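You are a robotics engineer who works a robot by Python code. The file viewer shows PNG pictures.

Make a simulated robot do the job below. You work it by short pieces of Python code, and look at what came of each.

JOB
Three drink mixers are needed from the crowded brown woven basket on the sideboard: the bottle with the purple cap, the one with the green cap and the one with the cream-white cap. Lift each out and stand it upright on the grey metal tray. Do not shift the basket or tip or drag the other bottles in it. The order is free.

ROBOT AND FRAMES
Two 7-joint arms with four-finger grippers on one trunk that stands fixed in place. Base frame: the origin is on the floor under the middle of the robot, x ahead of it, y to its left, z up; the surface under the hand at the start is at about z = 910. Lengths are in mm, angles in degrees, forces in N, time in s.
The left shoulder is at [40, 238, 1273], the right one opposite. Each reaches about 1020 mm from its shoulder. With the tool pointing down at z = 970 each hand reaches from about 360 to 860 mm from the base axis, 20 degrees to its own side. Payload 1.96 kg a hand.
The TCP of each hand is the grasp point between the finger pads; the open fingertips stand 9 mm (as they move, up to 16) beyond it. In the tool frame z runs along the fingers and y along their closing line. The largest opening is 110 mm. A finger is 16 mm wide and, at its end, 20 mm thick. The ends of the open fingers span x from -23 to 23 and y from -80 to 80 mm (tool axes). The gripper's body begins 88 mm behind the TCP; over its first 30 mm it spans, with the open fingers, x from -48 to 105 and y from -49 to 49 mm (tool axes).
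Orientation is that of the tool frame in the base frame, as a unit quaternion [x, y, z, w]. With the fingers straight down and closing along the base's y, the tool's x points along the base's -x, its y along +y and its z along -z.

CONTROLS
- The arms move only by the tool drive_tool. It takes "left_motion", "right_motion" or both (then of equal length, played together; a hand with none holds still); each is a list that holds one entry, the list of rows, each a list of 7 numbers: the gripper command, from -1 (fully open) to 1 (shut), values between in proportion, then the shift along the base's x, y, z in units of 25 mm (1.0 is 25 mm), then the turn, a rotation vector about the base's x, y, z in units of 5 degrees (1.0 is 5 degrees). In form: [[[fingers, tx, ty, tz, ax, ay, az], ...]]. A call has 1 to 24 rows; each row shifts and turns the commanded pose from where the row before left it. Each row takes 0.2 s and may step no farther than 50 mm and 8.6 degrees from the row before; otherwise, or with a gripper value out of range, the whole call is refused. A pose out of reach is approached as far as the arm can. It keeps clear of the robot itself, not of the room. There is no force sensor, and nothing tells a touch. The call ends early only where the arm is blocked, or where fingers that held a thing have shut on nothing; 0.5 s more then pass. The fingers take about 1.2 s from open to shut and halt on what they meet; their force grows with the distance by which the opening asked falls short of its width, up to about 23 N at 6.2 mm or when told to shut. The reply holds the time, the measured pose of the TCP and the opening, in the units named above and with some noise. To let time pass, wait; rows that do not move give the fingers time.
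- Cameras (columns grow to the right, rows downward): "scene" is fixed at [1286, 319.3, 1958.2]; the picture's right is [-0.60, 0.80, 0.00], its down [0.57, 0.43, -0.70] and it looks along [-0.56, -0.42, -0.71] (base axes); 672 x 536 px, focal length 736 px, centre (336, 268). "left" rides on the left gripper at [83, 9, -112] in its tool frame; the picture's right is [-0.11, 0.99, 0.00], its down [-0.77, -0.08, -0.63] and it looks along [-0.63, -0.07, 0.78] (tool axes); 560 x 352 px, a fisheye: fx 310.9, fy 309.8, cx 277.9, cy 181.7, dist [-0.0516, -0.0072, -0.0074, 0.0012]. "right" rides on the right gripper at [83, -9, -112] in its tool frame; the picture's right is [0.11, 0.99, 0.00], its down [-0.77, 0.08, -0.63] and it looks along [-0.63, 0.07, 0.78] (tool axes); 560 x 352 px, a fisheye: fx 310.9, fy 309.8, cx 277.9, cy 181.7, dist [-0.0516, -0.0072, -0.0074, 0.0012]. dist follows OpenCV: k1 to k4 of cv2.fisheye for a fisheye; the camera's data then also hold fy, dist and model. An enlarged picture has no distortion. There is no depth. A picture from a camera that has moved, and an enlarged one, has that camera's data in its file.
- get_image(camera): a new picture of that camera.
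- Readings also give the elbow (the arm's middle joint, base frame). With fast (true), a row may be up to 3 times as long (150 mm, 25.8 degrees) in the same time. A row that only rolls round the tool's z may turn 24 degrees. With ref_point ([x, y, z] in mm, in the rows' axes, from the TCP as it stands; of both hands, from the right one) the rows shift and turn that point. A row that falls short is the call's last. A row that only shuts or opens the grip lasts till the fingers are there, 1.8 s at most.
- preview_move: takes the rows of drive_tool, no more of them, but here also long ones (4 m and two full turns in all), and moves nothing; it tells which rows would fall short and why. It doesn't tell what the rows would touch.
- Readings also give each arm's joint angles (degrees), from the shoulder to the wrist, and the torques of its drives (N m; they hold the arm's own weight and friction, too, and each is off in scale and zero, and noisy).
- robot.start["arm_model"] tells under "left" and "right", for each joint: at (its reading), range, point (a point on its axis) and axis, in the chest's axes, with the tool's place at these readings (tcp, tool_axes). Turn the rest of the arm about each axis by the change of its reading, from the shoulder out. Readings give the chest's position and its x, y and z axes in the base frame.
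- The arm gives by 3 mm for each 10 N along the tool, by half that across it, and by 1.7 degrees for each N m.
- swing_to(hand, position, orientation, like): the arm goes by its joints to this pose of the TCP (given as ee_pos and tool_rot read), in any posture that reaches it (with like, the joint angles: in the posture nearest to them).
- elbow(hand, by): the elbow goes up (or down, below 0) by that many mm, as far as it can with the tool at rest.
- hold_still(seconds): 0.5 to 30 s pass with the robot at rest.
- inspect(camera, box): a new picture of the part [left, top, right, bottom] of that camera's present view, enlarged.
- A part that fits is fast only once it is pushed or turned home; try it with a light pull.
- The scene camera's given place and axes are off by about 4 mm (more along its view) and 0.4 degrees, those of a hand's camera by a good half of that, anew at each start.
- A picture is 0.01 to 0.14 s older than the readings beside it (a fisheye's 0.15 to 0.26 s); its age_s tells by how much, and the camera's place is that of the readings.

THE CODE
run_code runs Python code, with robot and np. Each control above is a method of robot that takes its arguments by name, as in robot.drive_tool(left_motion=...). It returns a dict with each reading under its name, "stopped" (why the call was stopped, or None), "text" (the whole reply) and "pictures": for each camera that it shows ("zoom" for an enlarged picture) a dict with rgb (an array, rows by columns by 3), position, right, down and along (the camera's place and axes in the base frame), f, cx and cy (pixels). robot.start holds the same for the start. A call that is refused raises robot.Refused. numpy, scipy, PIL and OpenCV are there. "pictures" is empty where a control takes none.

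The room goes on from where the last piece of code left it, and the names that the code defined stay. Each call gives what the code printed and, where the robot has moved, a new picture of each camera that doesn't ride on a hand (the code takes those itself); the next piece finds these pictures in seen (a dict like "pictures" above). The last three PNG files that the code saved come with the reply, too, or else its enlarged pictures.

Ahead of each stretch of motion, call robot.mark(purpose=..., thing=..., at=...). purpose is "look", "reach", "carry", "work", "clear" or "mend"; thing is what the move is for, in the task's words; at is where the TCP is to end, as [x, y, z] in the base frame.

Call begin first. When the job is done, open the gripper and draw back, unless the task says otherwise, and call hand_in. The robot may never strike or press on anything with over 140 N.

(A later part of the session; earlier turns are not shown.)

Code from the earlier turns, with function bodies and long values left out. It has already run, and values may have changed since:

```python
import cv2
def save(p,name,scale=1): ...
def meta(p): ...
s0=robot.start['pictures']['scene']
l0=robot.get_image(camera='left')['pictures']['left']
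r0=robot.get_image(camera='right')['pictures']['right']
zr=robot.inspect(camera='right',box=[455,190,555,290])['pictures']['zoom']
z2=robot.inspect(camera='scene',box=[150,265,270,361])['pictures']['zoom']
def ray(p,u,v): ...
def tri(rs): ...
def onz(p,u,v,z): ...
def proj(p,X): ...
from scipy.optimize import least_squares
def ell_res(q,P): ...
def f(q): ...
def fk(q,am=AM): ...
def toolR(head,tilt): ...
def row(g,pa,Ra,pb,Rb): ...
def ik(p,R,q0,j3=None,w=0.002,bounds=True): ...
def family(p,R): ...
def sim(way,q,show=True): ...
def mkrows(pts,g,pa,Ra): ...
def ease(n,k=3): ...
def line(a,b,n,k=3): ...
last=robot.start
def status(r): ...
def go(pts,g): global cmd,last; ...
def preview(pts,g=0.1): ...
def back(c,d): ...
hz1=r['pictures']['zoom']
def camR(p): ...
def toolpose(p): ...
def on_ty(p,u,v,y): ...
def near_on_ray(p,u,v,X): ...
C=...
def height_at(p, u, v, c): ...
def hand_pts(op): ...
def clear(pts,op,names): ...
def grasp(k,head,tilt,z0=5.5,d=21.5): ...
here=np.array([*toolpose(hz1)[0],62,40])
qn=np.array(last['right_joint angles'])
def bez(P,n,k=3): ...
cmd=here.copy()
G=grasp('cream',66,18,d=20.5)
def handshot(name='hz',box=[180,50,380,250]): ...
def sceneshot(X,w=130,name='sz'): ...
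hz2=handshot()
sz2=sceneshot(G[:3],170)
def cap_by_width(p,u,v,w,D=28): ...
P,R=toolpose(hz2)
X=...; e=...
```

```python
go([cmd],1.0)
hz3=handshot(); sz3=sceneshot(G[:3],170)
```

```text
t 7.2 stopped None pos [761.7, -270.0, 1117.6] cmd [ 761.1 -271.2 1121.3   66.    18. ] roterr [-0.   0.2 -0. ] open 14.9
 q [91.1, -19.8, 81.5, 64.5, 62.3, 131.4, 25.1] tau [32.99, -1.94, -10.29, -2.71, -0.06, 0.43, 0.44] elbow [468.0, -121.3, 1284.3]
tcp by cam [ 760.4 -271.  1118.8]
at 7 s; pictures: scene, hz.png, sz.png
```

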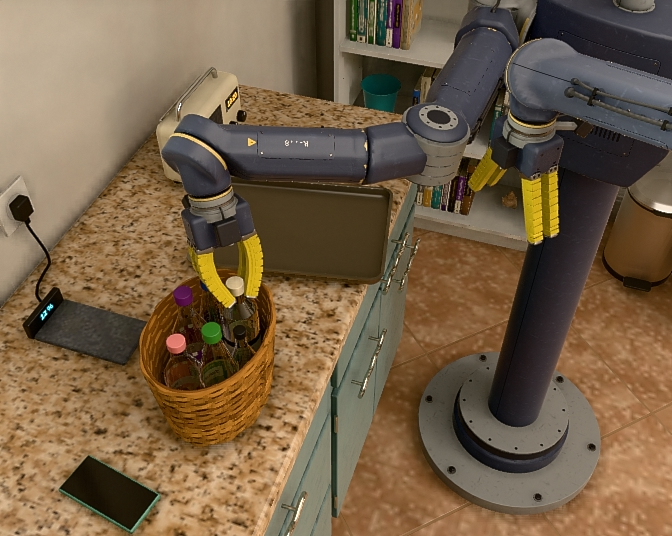

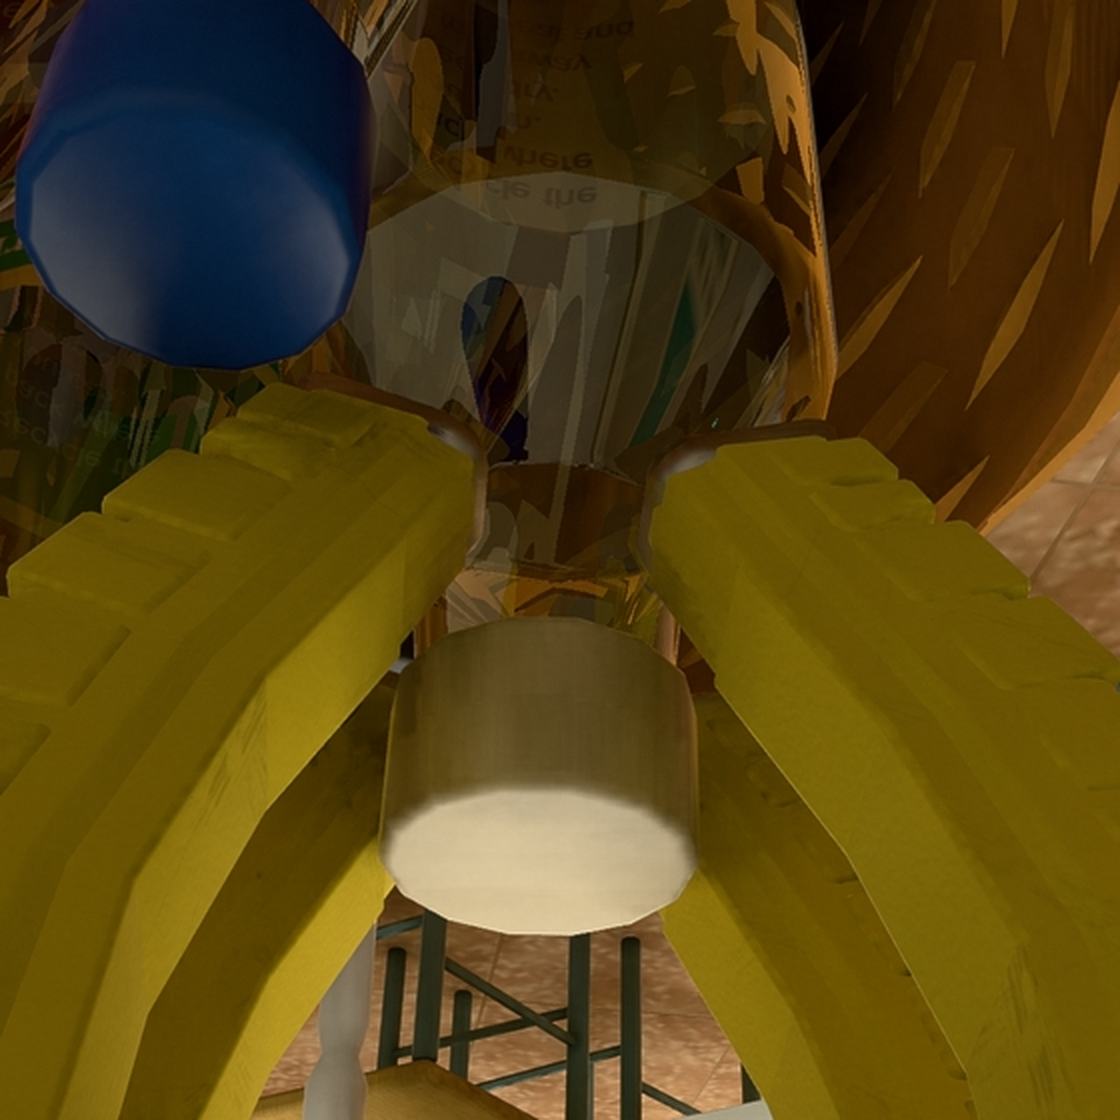

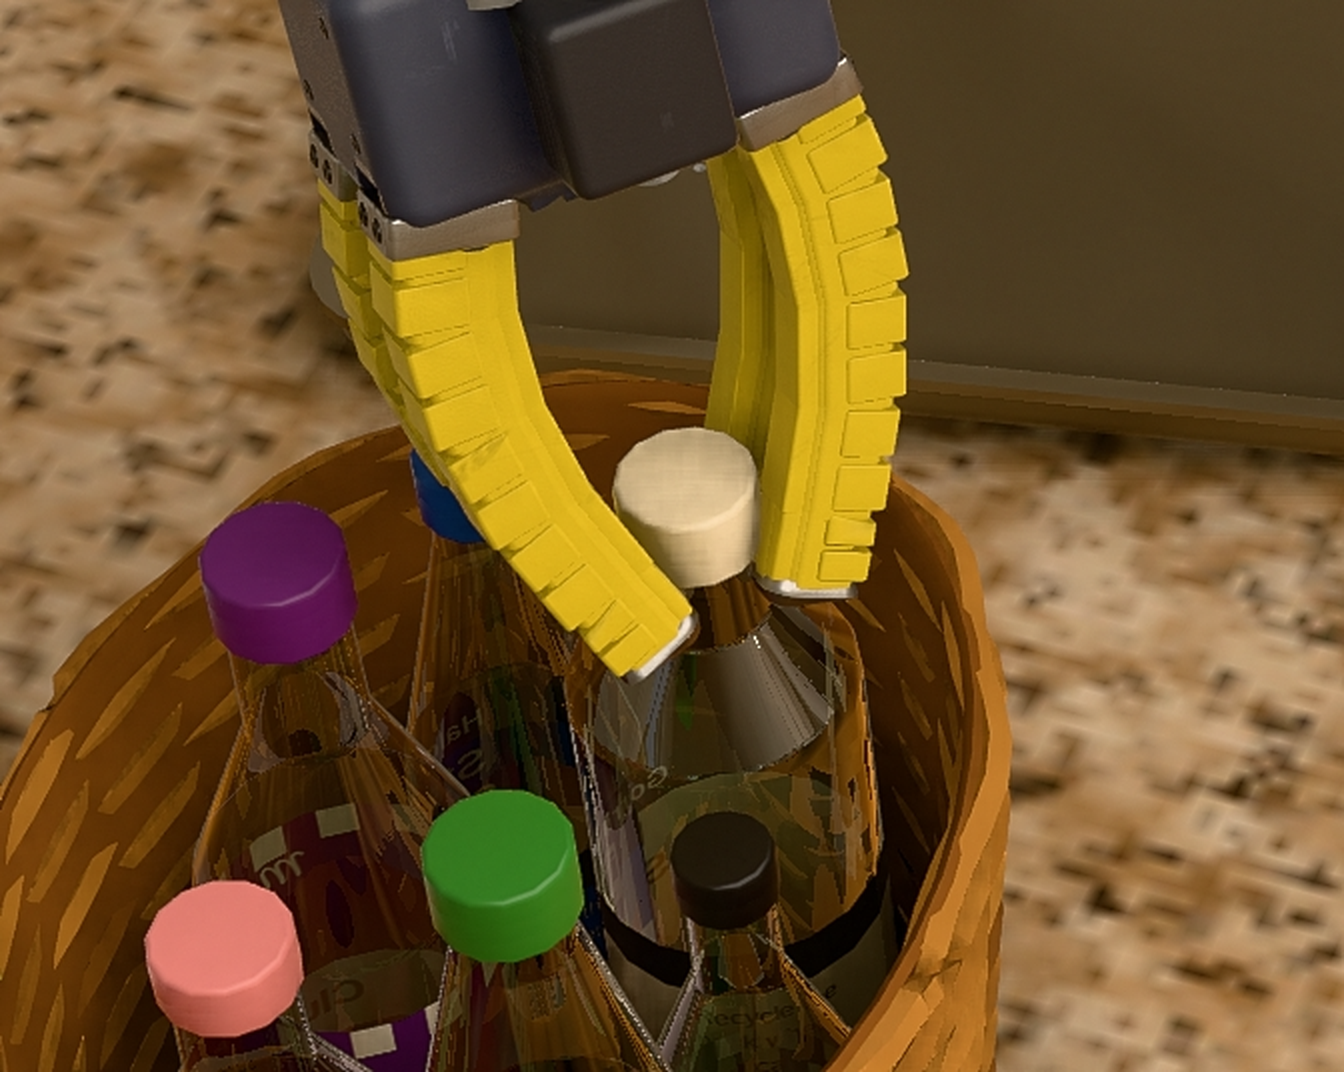

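```python
spots={'cream':np.array([425,-545.]),'purple':np.array([425,-375.]),'green':np.array([530,-475.])}
robot.mark(purpose='carry',thing='bottle with the cream-white cap',at=[425,-545,1115])
grasp_z=cmd[2]
go(line(cmd,cmd+[0,0,205,0,0],15,k=4),1.0)
hz4=handshot(box=[150,0,410,260]); sz4=sceneshot(cmd[:3]-[0,0,170],300)
```

```text
t 10.5 stopped None pos [761.8, -269.0, 1322.9] cmd [ 761.1 -271.2 1326.3   66.    18. ] roterr [ 0.1 -0.2 -0.1] open 13.6
 q [108.9, -13.2, 84.3, 47.3, 42.5, 147.2, 25.2] tau [35.69, -1.76, -8.32, -3.63, 0.39, 0.81, 0.39] elbow [454.7, -168.8, 1419.4]
tcp by cam [ 761.4 -270.1 1321.2]
at 10 s; pictures: scene, hz.png, sz.png
```

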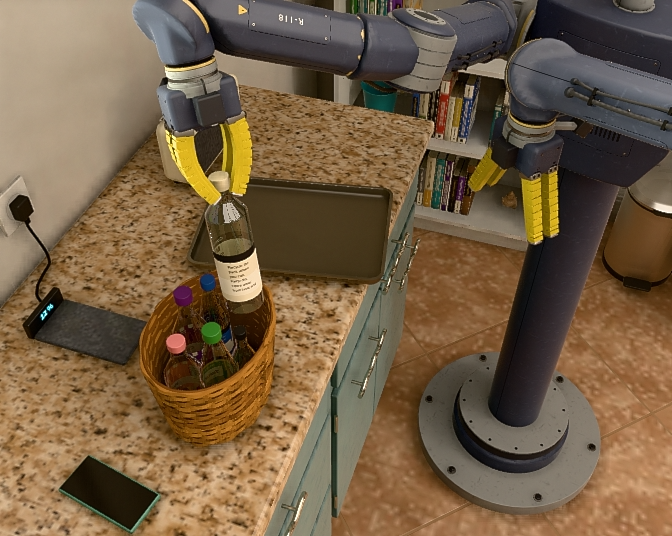

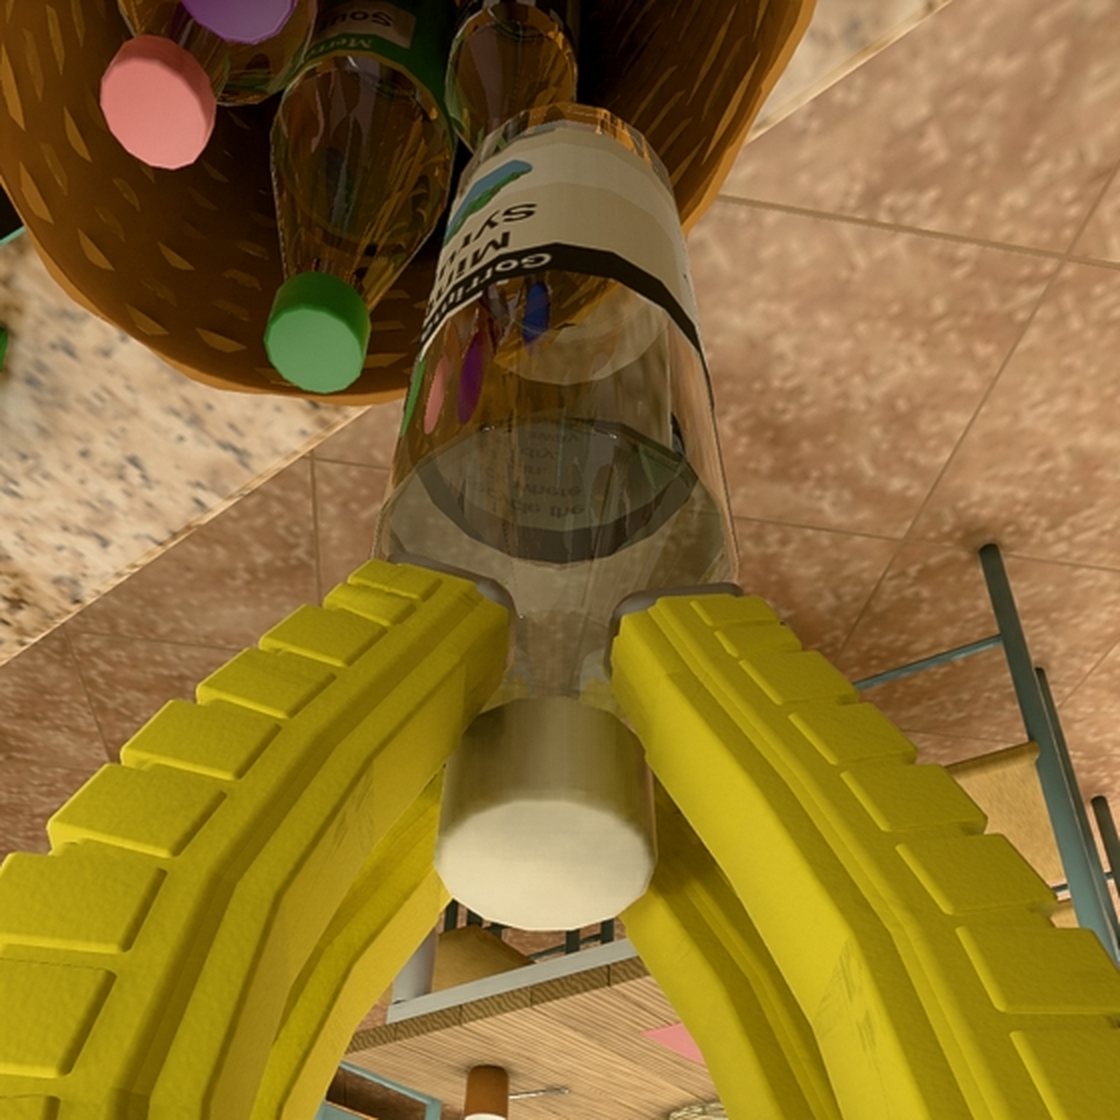

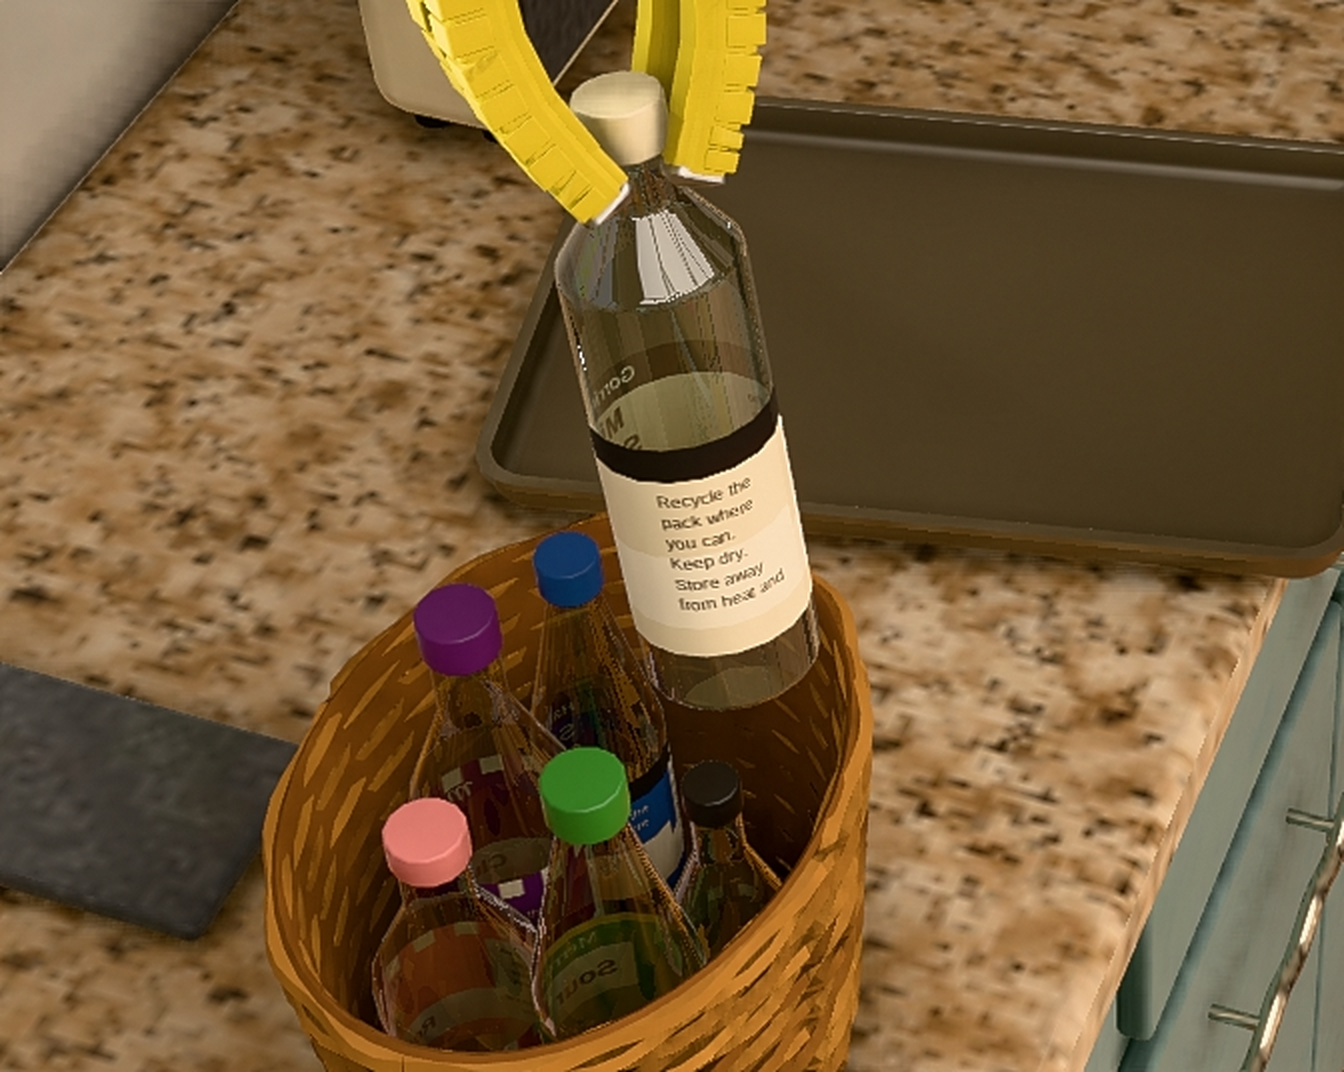

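```python
def fit_bottle(sil,capobs,X0,r0=29):
    # sil: [(pic,u,v)] on the body's outline; capobs: [(pic,u,v)] cap top centre
    def f(q):
        X=q[:3];a=np.array([q[3],q[4],-1]);a/=np.linalg.norm(a);res=[]
        for p,u,v in sil:
            o,d=ray(p,u/2,v/2);o=o+(q[6:9] if o[2]>1900 else 0);n=np.cross(d,a);n/=np.linalg.norm(n);res.append((abs((X-o)@n)-q[5])/.4)
        for p,u,v in capobs:
            o,d=ray(p,u/2,v/2);o=o+(q[6:9] if o[2]>1900 else 0);res+=list(np.cross(X-o,d)/.5)
        return res+list(q[6:9]/3)
    s=least_squares(f,[*X0,0,0,r0,0,0,0]);a=np.array([s.x[3],s.x[4],-1]);a/=np.linalg.norm(a)
    print('cap',s.x[:3],'lean deg (base toward x,y)',np.degrees(np.arctan(s.x[3:5])),'r',round(s.x[5],1),'scene off',s.x[6:9],'res',s.fun[:len(sil)]*.4)
    return s.x[:3],a,s.x[5],s.x[6:9]
Xc,ax,rb,so=fit_bottle([(sz4,558,280),(sz4,594,440),(sz4,640,635),(sz4,749,250),(sz4,779,410),(sz4,812,595),(hz4,372,550),(hz4,419,355),(hz4,462,180),(hz4,737,550),(hz4,702,335),(hz4,680,205)],[(sz4,615,93),(hz4,545,862)],[760,-270,1338])
P,R=toolpose(hz4);print('tool',R.T@(Xc-P),np.degrees(np.arctan2((R.T@ax)[:2],(R.T@ax)[2])))
def circle(c,a,r,n=48):
    u=np.cross(a,[1,0,0]);u/=np.linalg.norm(u);v=np.cross(a,u);t=np.linspace(0,2*np.pi,n)
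    return c+r*(np.outer(np.cos(t),u)+np.outer(np.sin(t),v))
for L in (210,215,220,225,230):
    print(L,proj(sz4,circle(Xc+ax*L-so,ax,rb))[:,1].max()*2,proj(hz4,circle(Xc+ax*L,ax,rb))[:,1].min()*2)
z2b=robot.inspect(camera='scene',box=[150,265,270,361])['pictures']['zoom']; save(z2b,'z2b.png',2)
print('green',tri([ray(hz4,314/2,349/2),ray(zr,631/2,598/2)]),tri([ray(hz4,314/2,349/2),ray(zr,631/2,598/2),ray(z2,683/2,722/2)]))
print('pink',tri([ray(hz4,155/2,108/2),ray(z2,289/2,846/2)]))
```

```text
cap [ 760.7 -270.8 1337.2] lean deg (base toward x,y) [3.6 9. ] r 29.6 scene off [ 4.1  1.4 -6.1] res [-0.2  0.2  0.   0.4  0.3 -0.4 -0.1 -0.  -0.1 -0.3 -0.   0.1]
tool [ -4.1   0.2 -15.5] [8.4 0.7]
210 691.2271727082973 106.59703777393622
215 702.692256647819 100.75164025625372
220 714.0942448030873 95.06001371068783
225 725.433656597274 89.51616918538059
230 736.7110057677606 84.11442474667285
green (array([ 852.6, -231.6, 1132.1]), [1.4, 1.4]) (array([ 848.1, -234.7, 1136.2]), [2.4, 2.6, 1.6])
pink (array([ 873.8, -287.4, 1099.2]), [0.1, 0.1])
at 10 s; pictures: z2b.png
```

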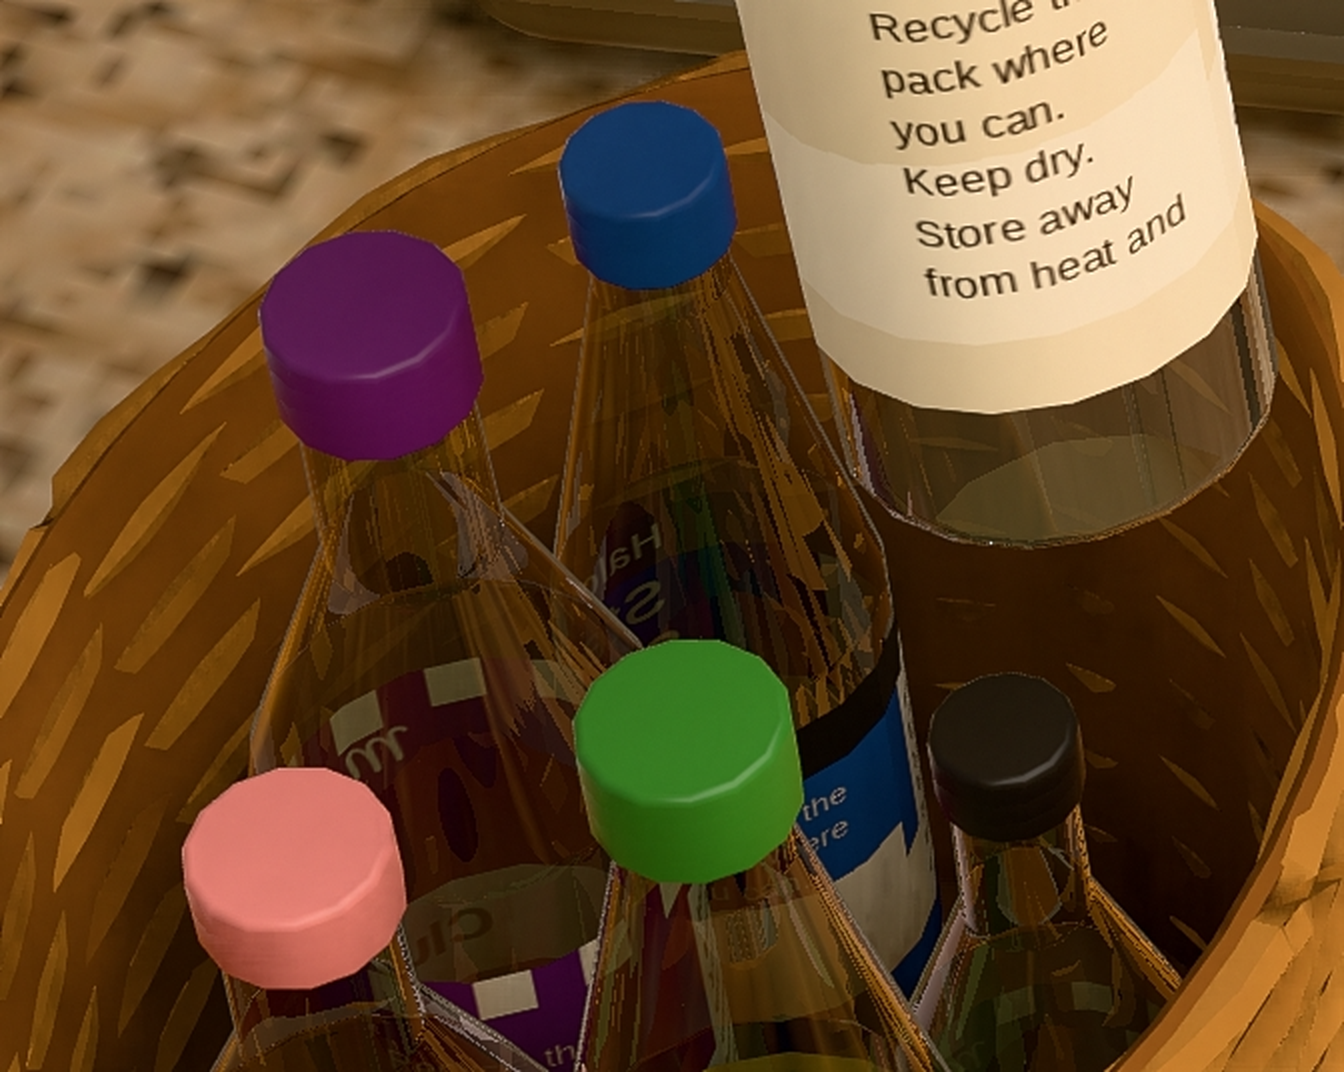

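```python
cmd=np.array([761.7,-269.3,1322.4,66,18])
spots={'cream':np.array([368,-470.]),'purple':np.array([470,-542.]),'green':np.array([500,-430.])}
robot.mark(purpose='carry',thing='bottle with the cream-white cap',at=[368,-470,1114])
E=np.array([368,-470,1145,40,2.])
path=bez([cmd,[600,-280,1335,60,10],[368,-470,1320,40,2],E],20,k=4)
print(np.array(path)[::2])
sim([cmd]+path[3::4],np.array(last['right_joint angles']))
go(path,1.0)
h5=robot.get_image(camera='right')['pictures']['right']; save(h5,'h5.png',2)
hz5=handshot(box=[150,0,410,260]); sz5=sceneshot(cmd[:3]-[0,0,100],200)
```

```text
[[ 756.5 -269.7 1322.8   65.8   17.7]
 [ 722.9 -274.9 1324.8   64.4   16.1]
 [ 661.3 -293.3 1325.6   61.1   13.4]
 [ 596.3 -321.8 1321.8   57.2   10.6]
 [ 533.7 -355.8 1311.8   52.9    8.1]
 [ 476.6 -391.4 1294.2   48.7    5.9]
 [ 428.3 -424.5 1267.4   44.9    4.2]
 [ 392.3 -451.  1230.1   42.     2.9]
 [ 372.1 -466.7 1183.    40.3    2.1]
 [ 368.1 -469.9 1150.5   40.     2. ]]
[ 693.6 -282.4 1325.7   62.9   14.8] q [113.2 -21.4  89.4  68.1  29.9 144.8  15. ] elb [ 429.4 -107.3 1440.7] minz 1421 err 0.0
[ 564.5 -338.4 1317.7   55.     9.4] q [136.8 -23.  118.8  94.7  24.2 103.8  34. ] elb [ 338.4  -92.1 1567.1] minz 1443 err 0.0
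[ 451.1 -408.5 1282.    46.7    5. ] q [138.5 -21.7 112.9 112.6  25.2  92.   29.3] elb [ 329.7 -103.1 1580.7] minz 1569 err 0.0
[ 379.8 -460.6 1207.1   41.     2.4] q [133.4 -15.9 109.3 124.3  35.2  78.7  22.8] elb [ 362.7 -146.9 1563.5] minz 1563 err 0.0
[ 368. -470. 1145.   40.    2.] q [128.  -12.7 111.7 128.3  46.2  72.2  17.8] elb [ 393.1 -171.2 1533.3] minz 1533 err 0.0
t 16.4 stopped None pos [369.2, -469.7, 1147.5] cmd [ 368. -470. 1145.   40.    2.] roterr [0.3 0.2 0.4] open 11.3
 q [142.6, -4.6, 126.9, 128.0, 39.2, 51.5, 37.4] tau [19.33, -7.8, -6.36, -8.8, -0.42, 0.26, 0.34] elbow [324.9, -228.3, 1610.4]
tcp by cam [ 369.3 -470.1 1146.8]
at 16 s; pictures: scene, h5.png, hz.png, sz.png
```

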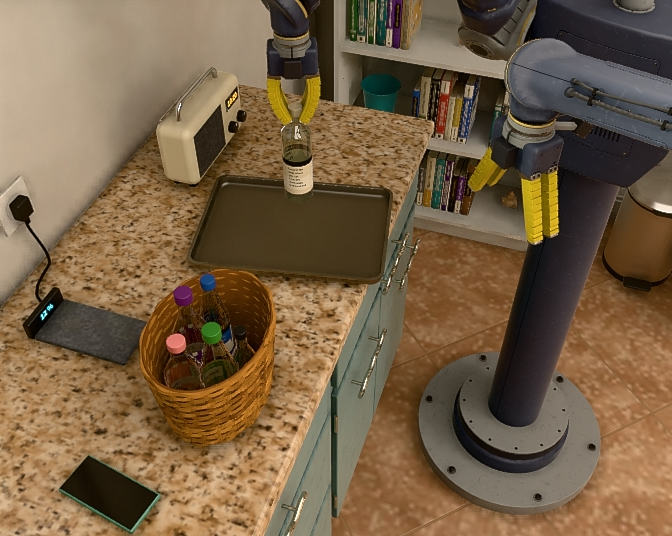

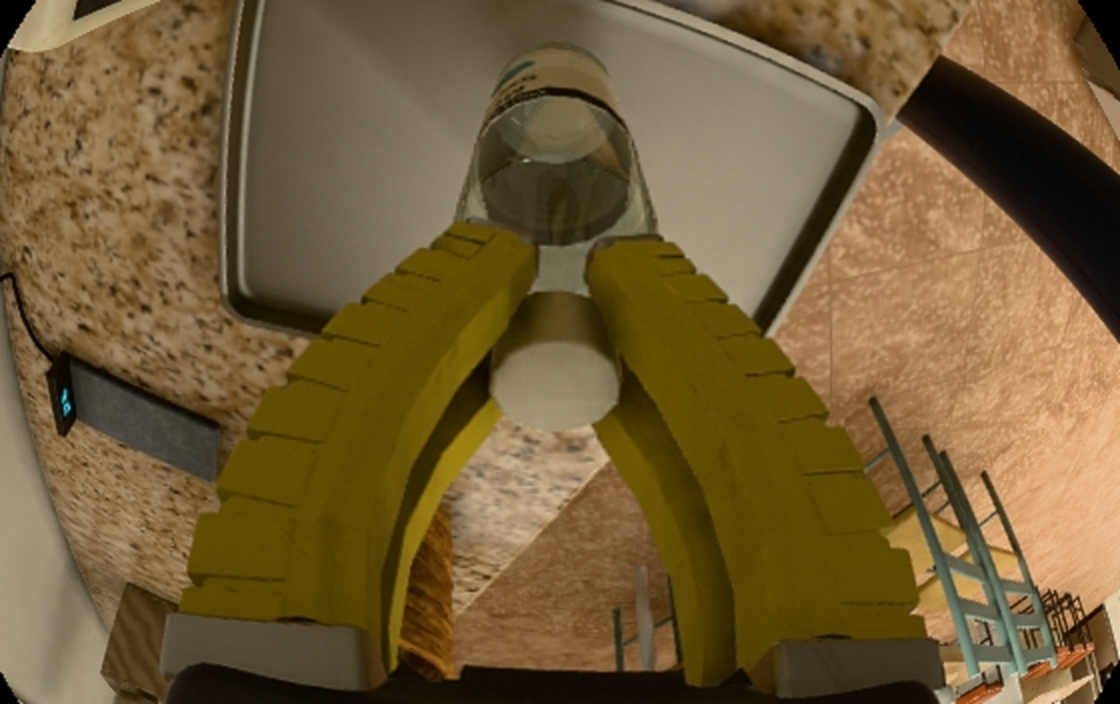

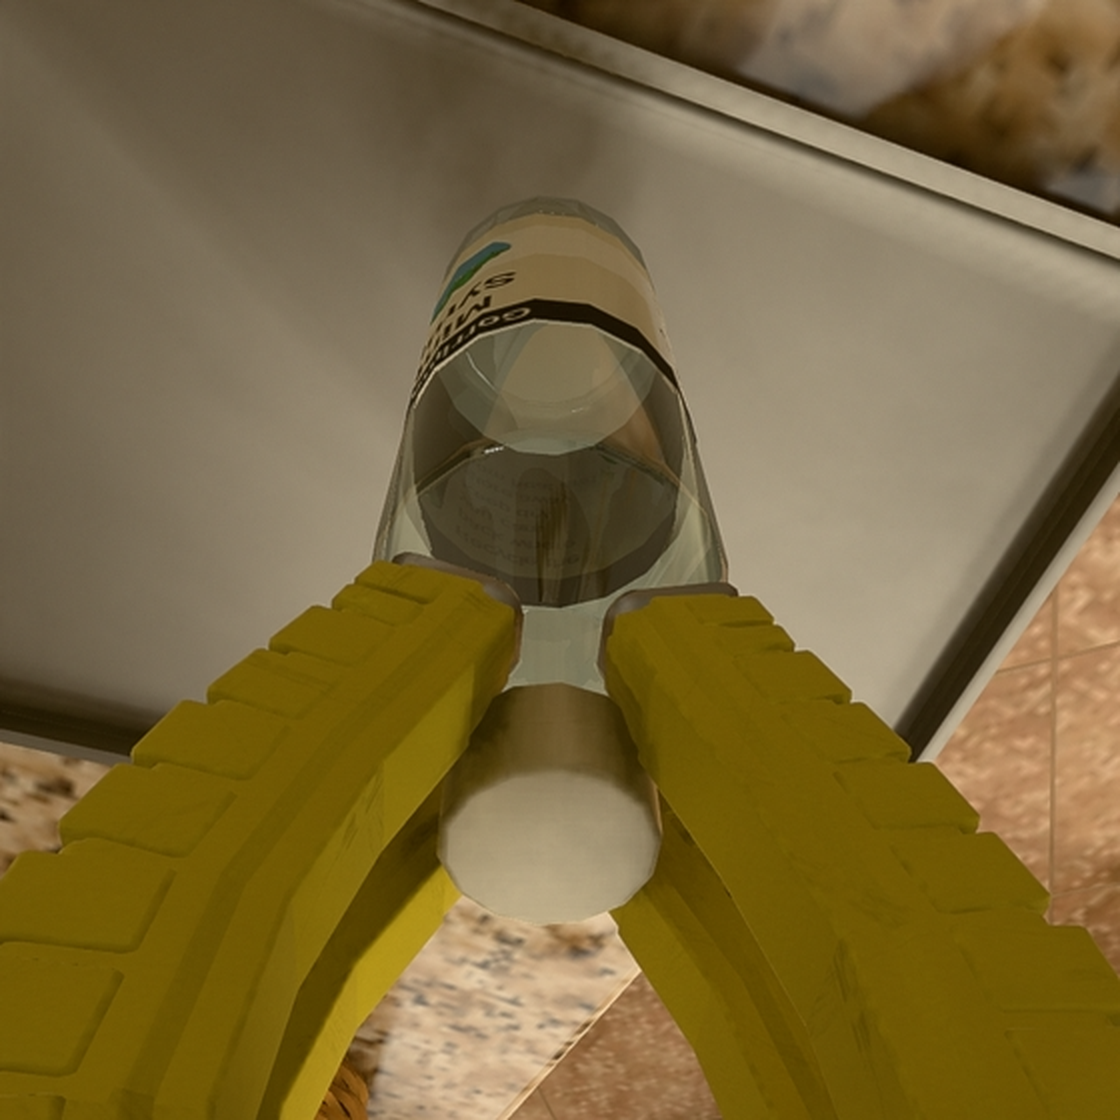

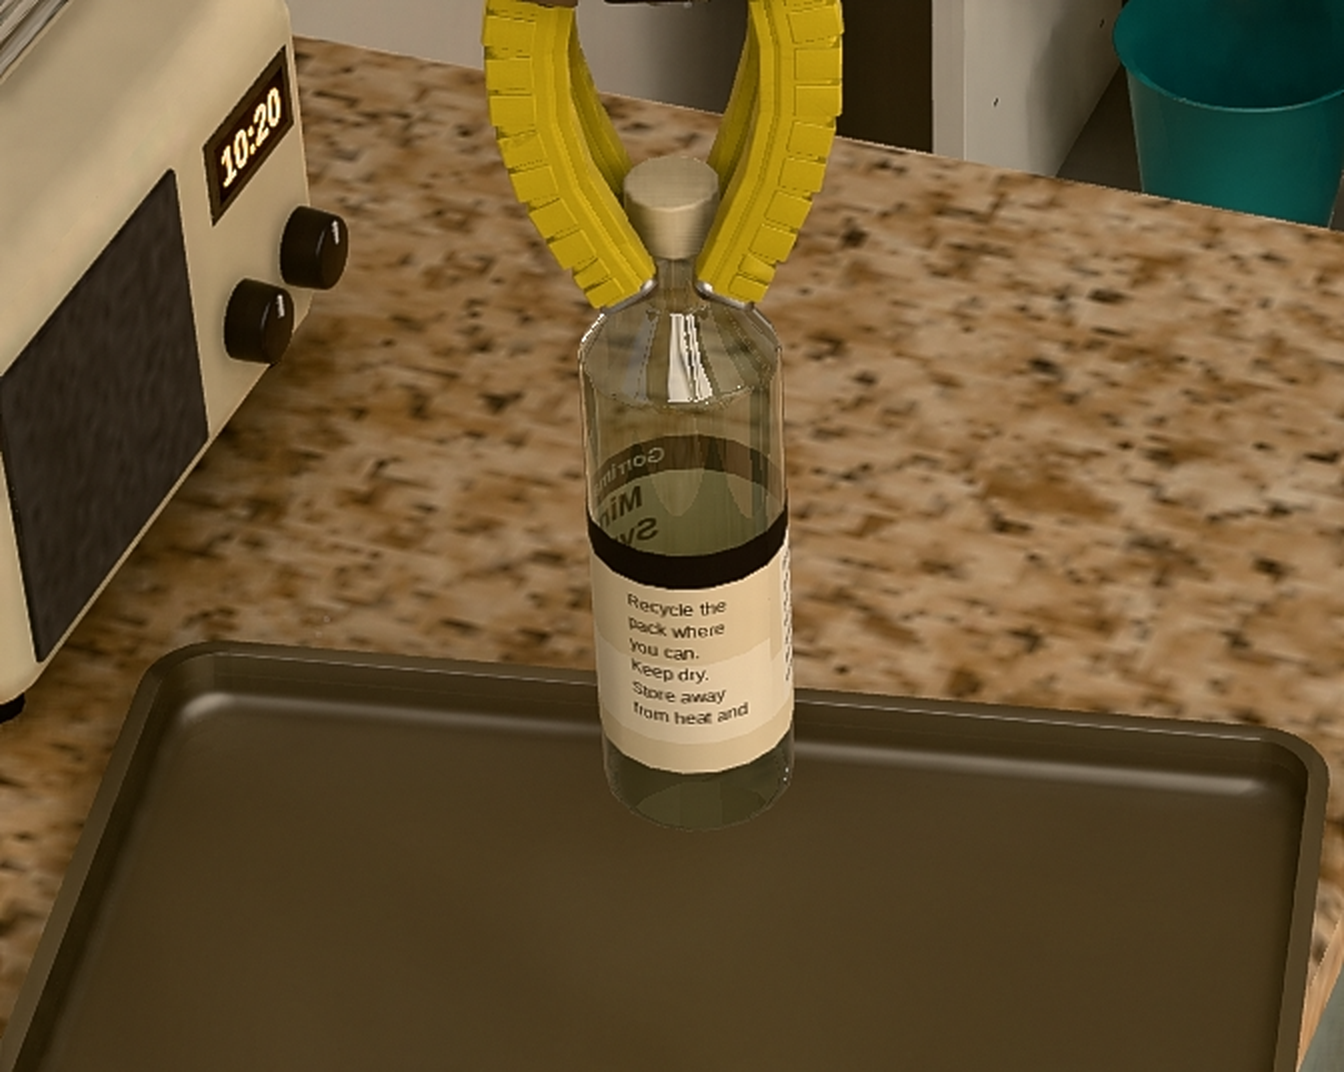

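```python
Xc,ax,rb,so=fit_bottle([(sz5,580,370),(sz5,589,530),(sz5,600,725),(sz5,783,360),(sz5,788,520),(sz5,794,715),(hz5,374,550),(hz5,412,400),(hz5,444,280),(hz5,727,565),(hz5,680,390),(hz5,652,285)],[(sz5,671,181),(hz5,550,846)],[369,-470,1162])
P,R=toolpose(hz5);print('tool',R.T@(Xc-P),np.degrees(np.arctan2((R.T@ax)[:2],(R.T@ax)[2])))
for L in (210,215,220,225):
    print(L,proj(sz5,circle(Xc+ax*L-so,ax,rb))[:,1].max()*2,proj(hz5,circle(Xc+ax*L,ax,rb))[:,1].min()*2)
def ortho(p,c,z,half=45,res=1.):
    g=np.arange(-half,half,res);xx,yy=np.meshgrid(g+c[0],g+c[1])
    uv=proj(p,np.stack([xx.ravel(),yy.ravel(),np.full(xx.size,z)],1)).astype(np.float32)
    im=cv2.cvtColor(p['rgb'].astype(np.uint8),cv2.COLOR_RGB2GRAY).astype(np.float32)
    return cv2.GaussianBlur(cv2.remap(im,uv[:,0].reshape(xx.shape),uv[:,1].reshape(xx.shape),cv2.INTER_LINEAR),(0,0),1.2)
def match(pa,pb,c,z=910):
    a=ortho(pa,c,z,25);b=ortho(pb,c,z,45);m=cv2.matchTemplate(b,a,cv2.TM_CCOEFF_NORMED);_,s,_,l=cv2.minMaxLoc(m)
    ua=proj(pa,[*c,z])[0];ub=proj(pb,[c[0]+l[0]-20,c[1]+l[1]-20,z])[0]
    return (round(s,2),*tri([ray(pa,*ua),ray(pb,*ub)]))
for c in [(600,-610),(560,-650),(650,-600),(590,-680)]:
    print(c,match(r0,h5,c),match(s0,h5,c),match(s0,r0,c))
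for c in [(560,-200),(600,-180)]: print(c,match(s0,l0,c))
```

```text
cap [ 369.9 -469.  1162.3] lean deg (base toward x,y) [0.5 0.4] r 30.1 scene off [ 6.6 -0.9 -8.3] res [-0.3  0.   0.4  0.   0.2  0.3 -0.5 -0.   0.2 -0.5 -0.2  0.2]
tool [ -1.7   0.5 -15.4] [ 1.4 -0.1]
210 817.7179666337638 206.1842246746453
215 830.1162769679986 202.07135841123818
220 842.4580686767235 198.07158466647934
225 854.7437273476496 194.18030210227664
(600, -610) (0.98, array([ 598.1, -607.6,  914.6]), [1.6, 1.6]) (0.98, array([ 604.7, -601.8,  917.3]), [1.4, 1.4]) (0.97, array([ 604.6, -604.5,  916.8]), [0.5, 0.5])
(560, -650) (0.99, array([ 558.6, -646.7,  914.6]), [2.1, 2.1]) (0.98, array([ 565.7, -640.7,  918.3]), [1.3, 1.3]) (0.99, array([ 565.8, -642.7,  918.3]), [0.3, 0.3])
(650, -600) (0.99, array([ 647.6, -597.8,  914.4]), [1.6, 1.6]) (0.97, array([ 653.7, -593. ,  916.3]), [1.2, 1.2]) (0.98, array([ 653.6, -595.1,  915.8]), [0.2, 0.2])
(590, -680) (0.98, array([ 588.4, -676.4,  914.5]), [2.1, 2.1]) (0.98, array([ 595.2, -670. ,  917.6]), [2.1, 2.1]) (0.98, array([ 595.4, -672.3,  918.2]), [0.1, 0.1])
(560, -200) (0.86, array([ 564.3, -194.6,  914.5]), [2.9, 2.9])
(600, -180) (0.72, array([ 603.3, -176. ,  913.9]), [1.9, 1.9])
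at 16 s; pictures: none, as the robot has not moved
```

```python
def settle(a,b,fr=(.2,.48,.72,.87,.95,1)): 
    a=np.array(a,float);b=np.array(b,float);return [a+(b-a)*s for s in fr]
go(settle(cmd,cmd+[3,2,-32.5,0,-1]),1.0)
hz6=handshot(box=[150,0,410,260]); sz6=sceneshot([368,-470,1045],200)
```

```text
t 18.0 stopped None pos [370.7, -468.2, 1116.0] cmd [ 371.  -468.  1112.5   40.     1. ] roterr [-0.1 -0.3  0.2] open 11.6
 q [140.0, -3.3, 129.6, 129.3, 45.5, 46.1, 35.9] tau [17.74, -6.97, -4.42, -6.41, -0.26, 0.24, 0.35] elbow [341.3, -238.5, 1597.9]
tcp by cam [ 369.9 -469.2 1116.8]
at 18 s; pictures: scene, hz.png, sz.png
```

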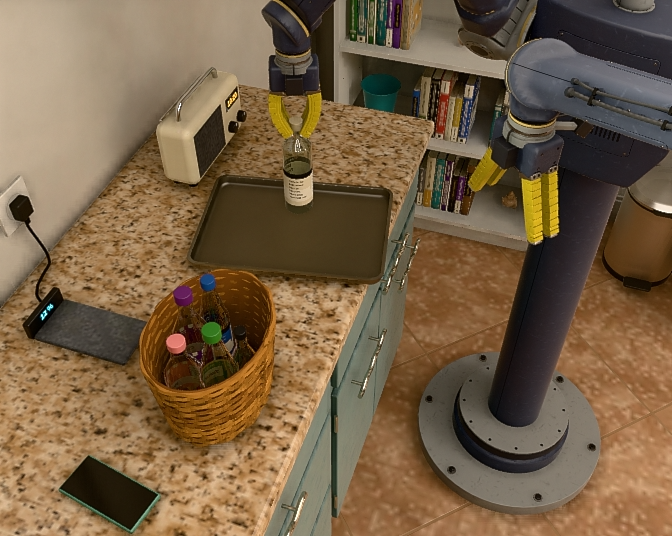

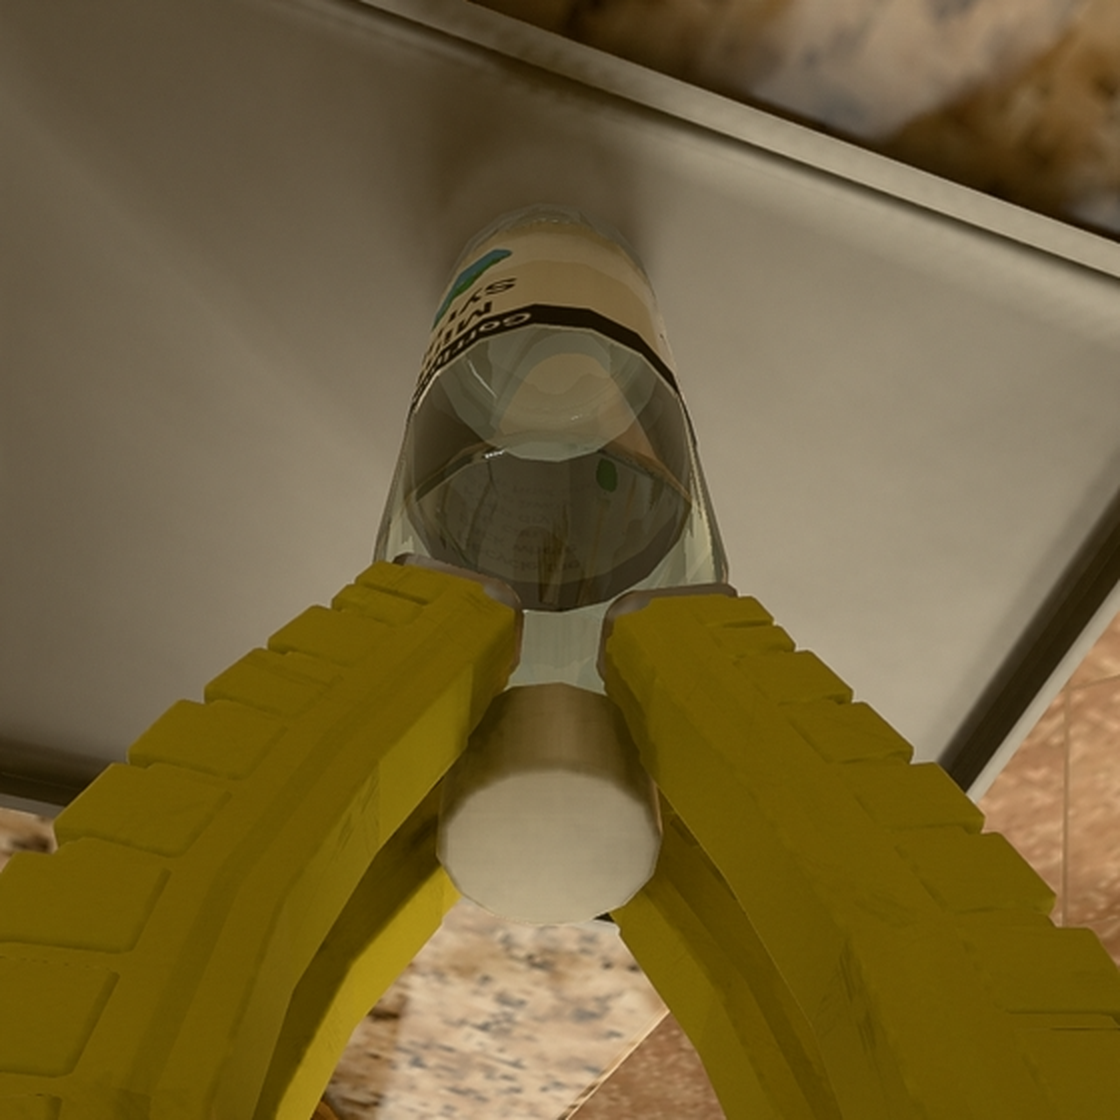

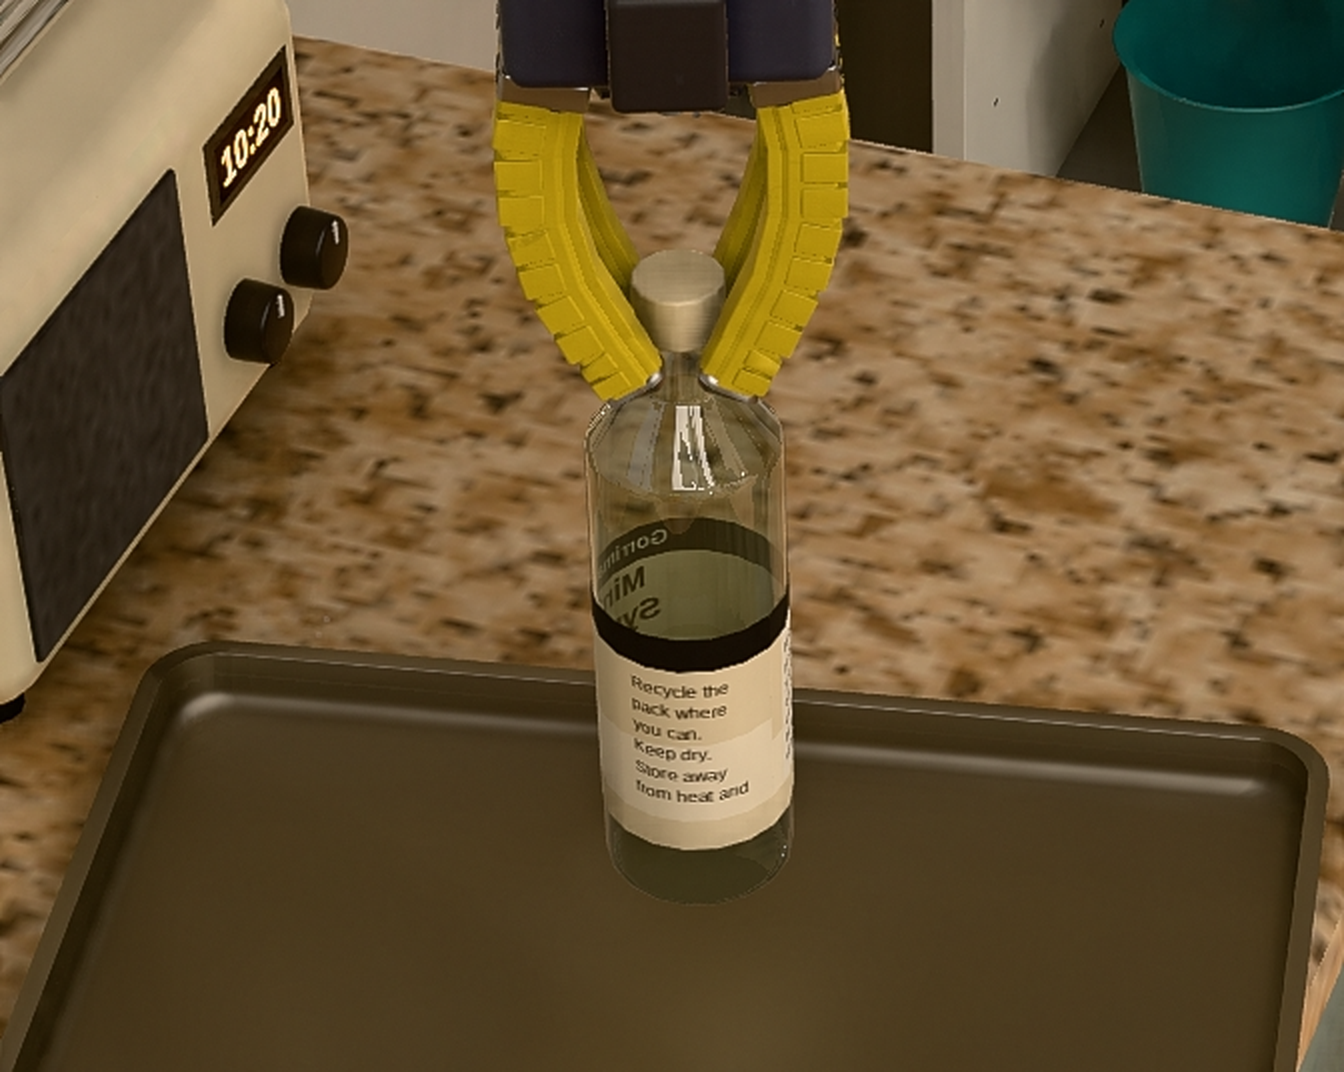

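```python
C['purple']=np.array([820,-321.3,1136.8]);C['green']=np.array([849,-234,1134.5]);C['pink']=np.array([875,-288,1098.5])
del C['cream']
G=grasp('purple',-4,5,z0=3,d=20); pre=G+[-6,0,52,0,2]; print(G,pre,clear(line(pre,G,10),46,C))
up=cmd+[0,0,45,0,0]
path=bez([up,up+[0,0,50,0,0],pre+[-60,-20,30,0,0],pre],16,k=3)
sim([cmd,up]+path[3::4]+[G,G+[0,0,100,0,3],G+[-10,0,230,0,10]],np.array(last['right_joint angles']))
pv=preview([up]+path[3::4]+[G,G+[0,0,100,0,3],G+[-10,0,230,0,10]]);print(pv)
if 'every row' in pv:
    robot.mark(purpose='clear',thing='bottle with the cream-white cap',at=up[:3].tolist())
    go([cmd,cmd+[0,0,6,0,0],cmd+[0,0,22,0,0],up],0.18)
    robot.mark(purpose='reach',thing='bottle with the purple cap',at=G[:3].tolist())
    go(path,0.18)
    hz7=handshot(box=[170,0,390,220]); sz7=sceneshot(G[:3]+[0,0,20],170)
```

```text
[ 819.7 -321.3 1119.8   -4.     5. ] [ 813.7 -321.3 1171.8   -4.     7. ] {'blue': 20.8, 'purple': 9.4, 'black': 37.1, 'pink': 17.4, 'green': 25.3}
[ 371.  -468.  1157.5   40.     1. ] q [142.7  -6.4 126.2 127.4  37.1  53.1  39.4] elb [ 323.8 -215.3 1613.3] minz 1598 err 0.0
[ 411.8 -454.5 1181.2   35.4    1.6] q [141.3 -10.5 125.9 121.8  33.9  61.4  47.5] elb [ 330.3 -184.1 1604.2] minz 1604 err 0.0
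[ 569.9 -402.1 1194.6   18.     4. ] q [130.3 -17.4 125.5  99.9  34.7  78.7  75.7] elb [ 380.7 -132.  1536.7] minz 1537 err 0.0
[ 743.9 -344.5 1186.7    0.6    6.4] q [115.3 -15.9 119.7  64.8  35.2  92.3 110.9] elb [ 438.9 -145.  1443.5] minz 1444 err 0.0
[ 813.7 -321.3 1171.8   -4.     7. ] q [107.4  -9.8 116.5  40.7  33.8  98.7 127.1] elb [ 465.3 -192.1 1390.7] minz 1391 err 0.0
[ 819.7 -321.3 1119.8   -4.     5. ] q [102.7  -8.2 116.7  36.5  34.6  97.6 129.7] elb [ 474.7 -204.8 1355.6] minz 1356 err 0.0
[ 819.7 -321.3 1219.8   -4.     8. ] q [109.3  -7.3 115.4  33.7  30.6 104.4 128.1] elb [ 462.6 -211.6 1405.8] minz 1360 err 0.0
[ 809.7 -321.3 1349.8   -4.    15. ] q [118.3  -6.9 113.8  31.9  28.4 108.9 126.7] elb [ 436.4 -215.1 1471.1] minz 1412 err 0.0
every row is in reach
t 19.9 stopped None pos [371.3, -468.3, 1158.7] cmd [ 371.  -468.  1157.5   40.     1. ] roterr [-0.1 -0.3  0.2] open 46.6
 q [142.6, -6.7, 125.9, 127.6, 37.7, 53.3, 38.3] tau [17.69, -7.04, -5.12, -7.45, -0.34, 0.21, 0.39] elbow [323.7, -213.5, 1616.3]
t 23.6 stopped None pos [813.3, -321.9, 1172.6] cmd [ 813.7 -321.3 1171.8   -4.     7. ] roterr [-0.1  0.   0.2] open 46.6
 q [107.0, -9.9, 115.3, 40.5, 34.6, 99.3, 126.4] tau [34.38, -1.49, -6.85, -7.03, -0.33, 0.02, 0.37] elbow [465.8, -193.5, 1386.7]
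tcp by cam [ 813.8 -323.2 1170.2]
at 24 s; pictures: scene, hz.png, sz.png
```

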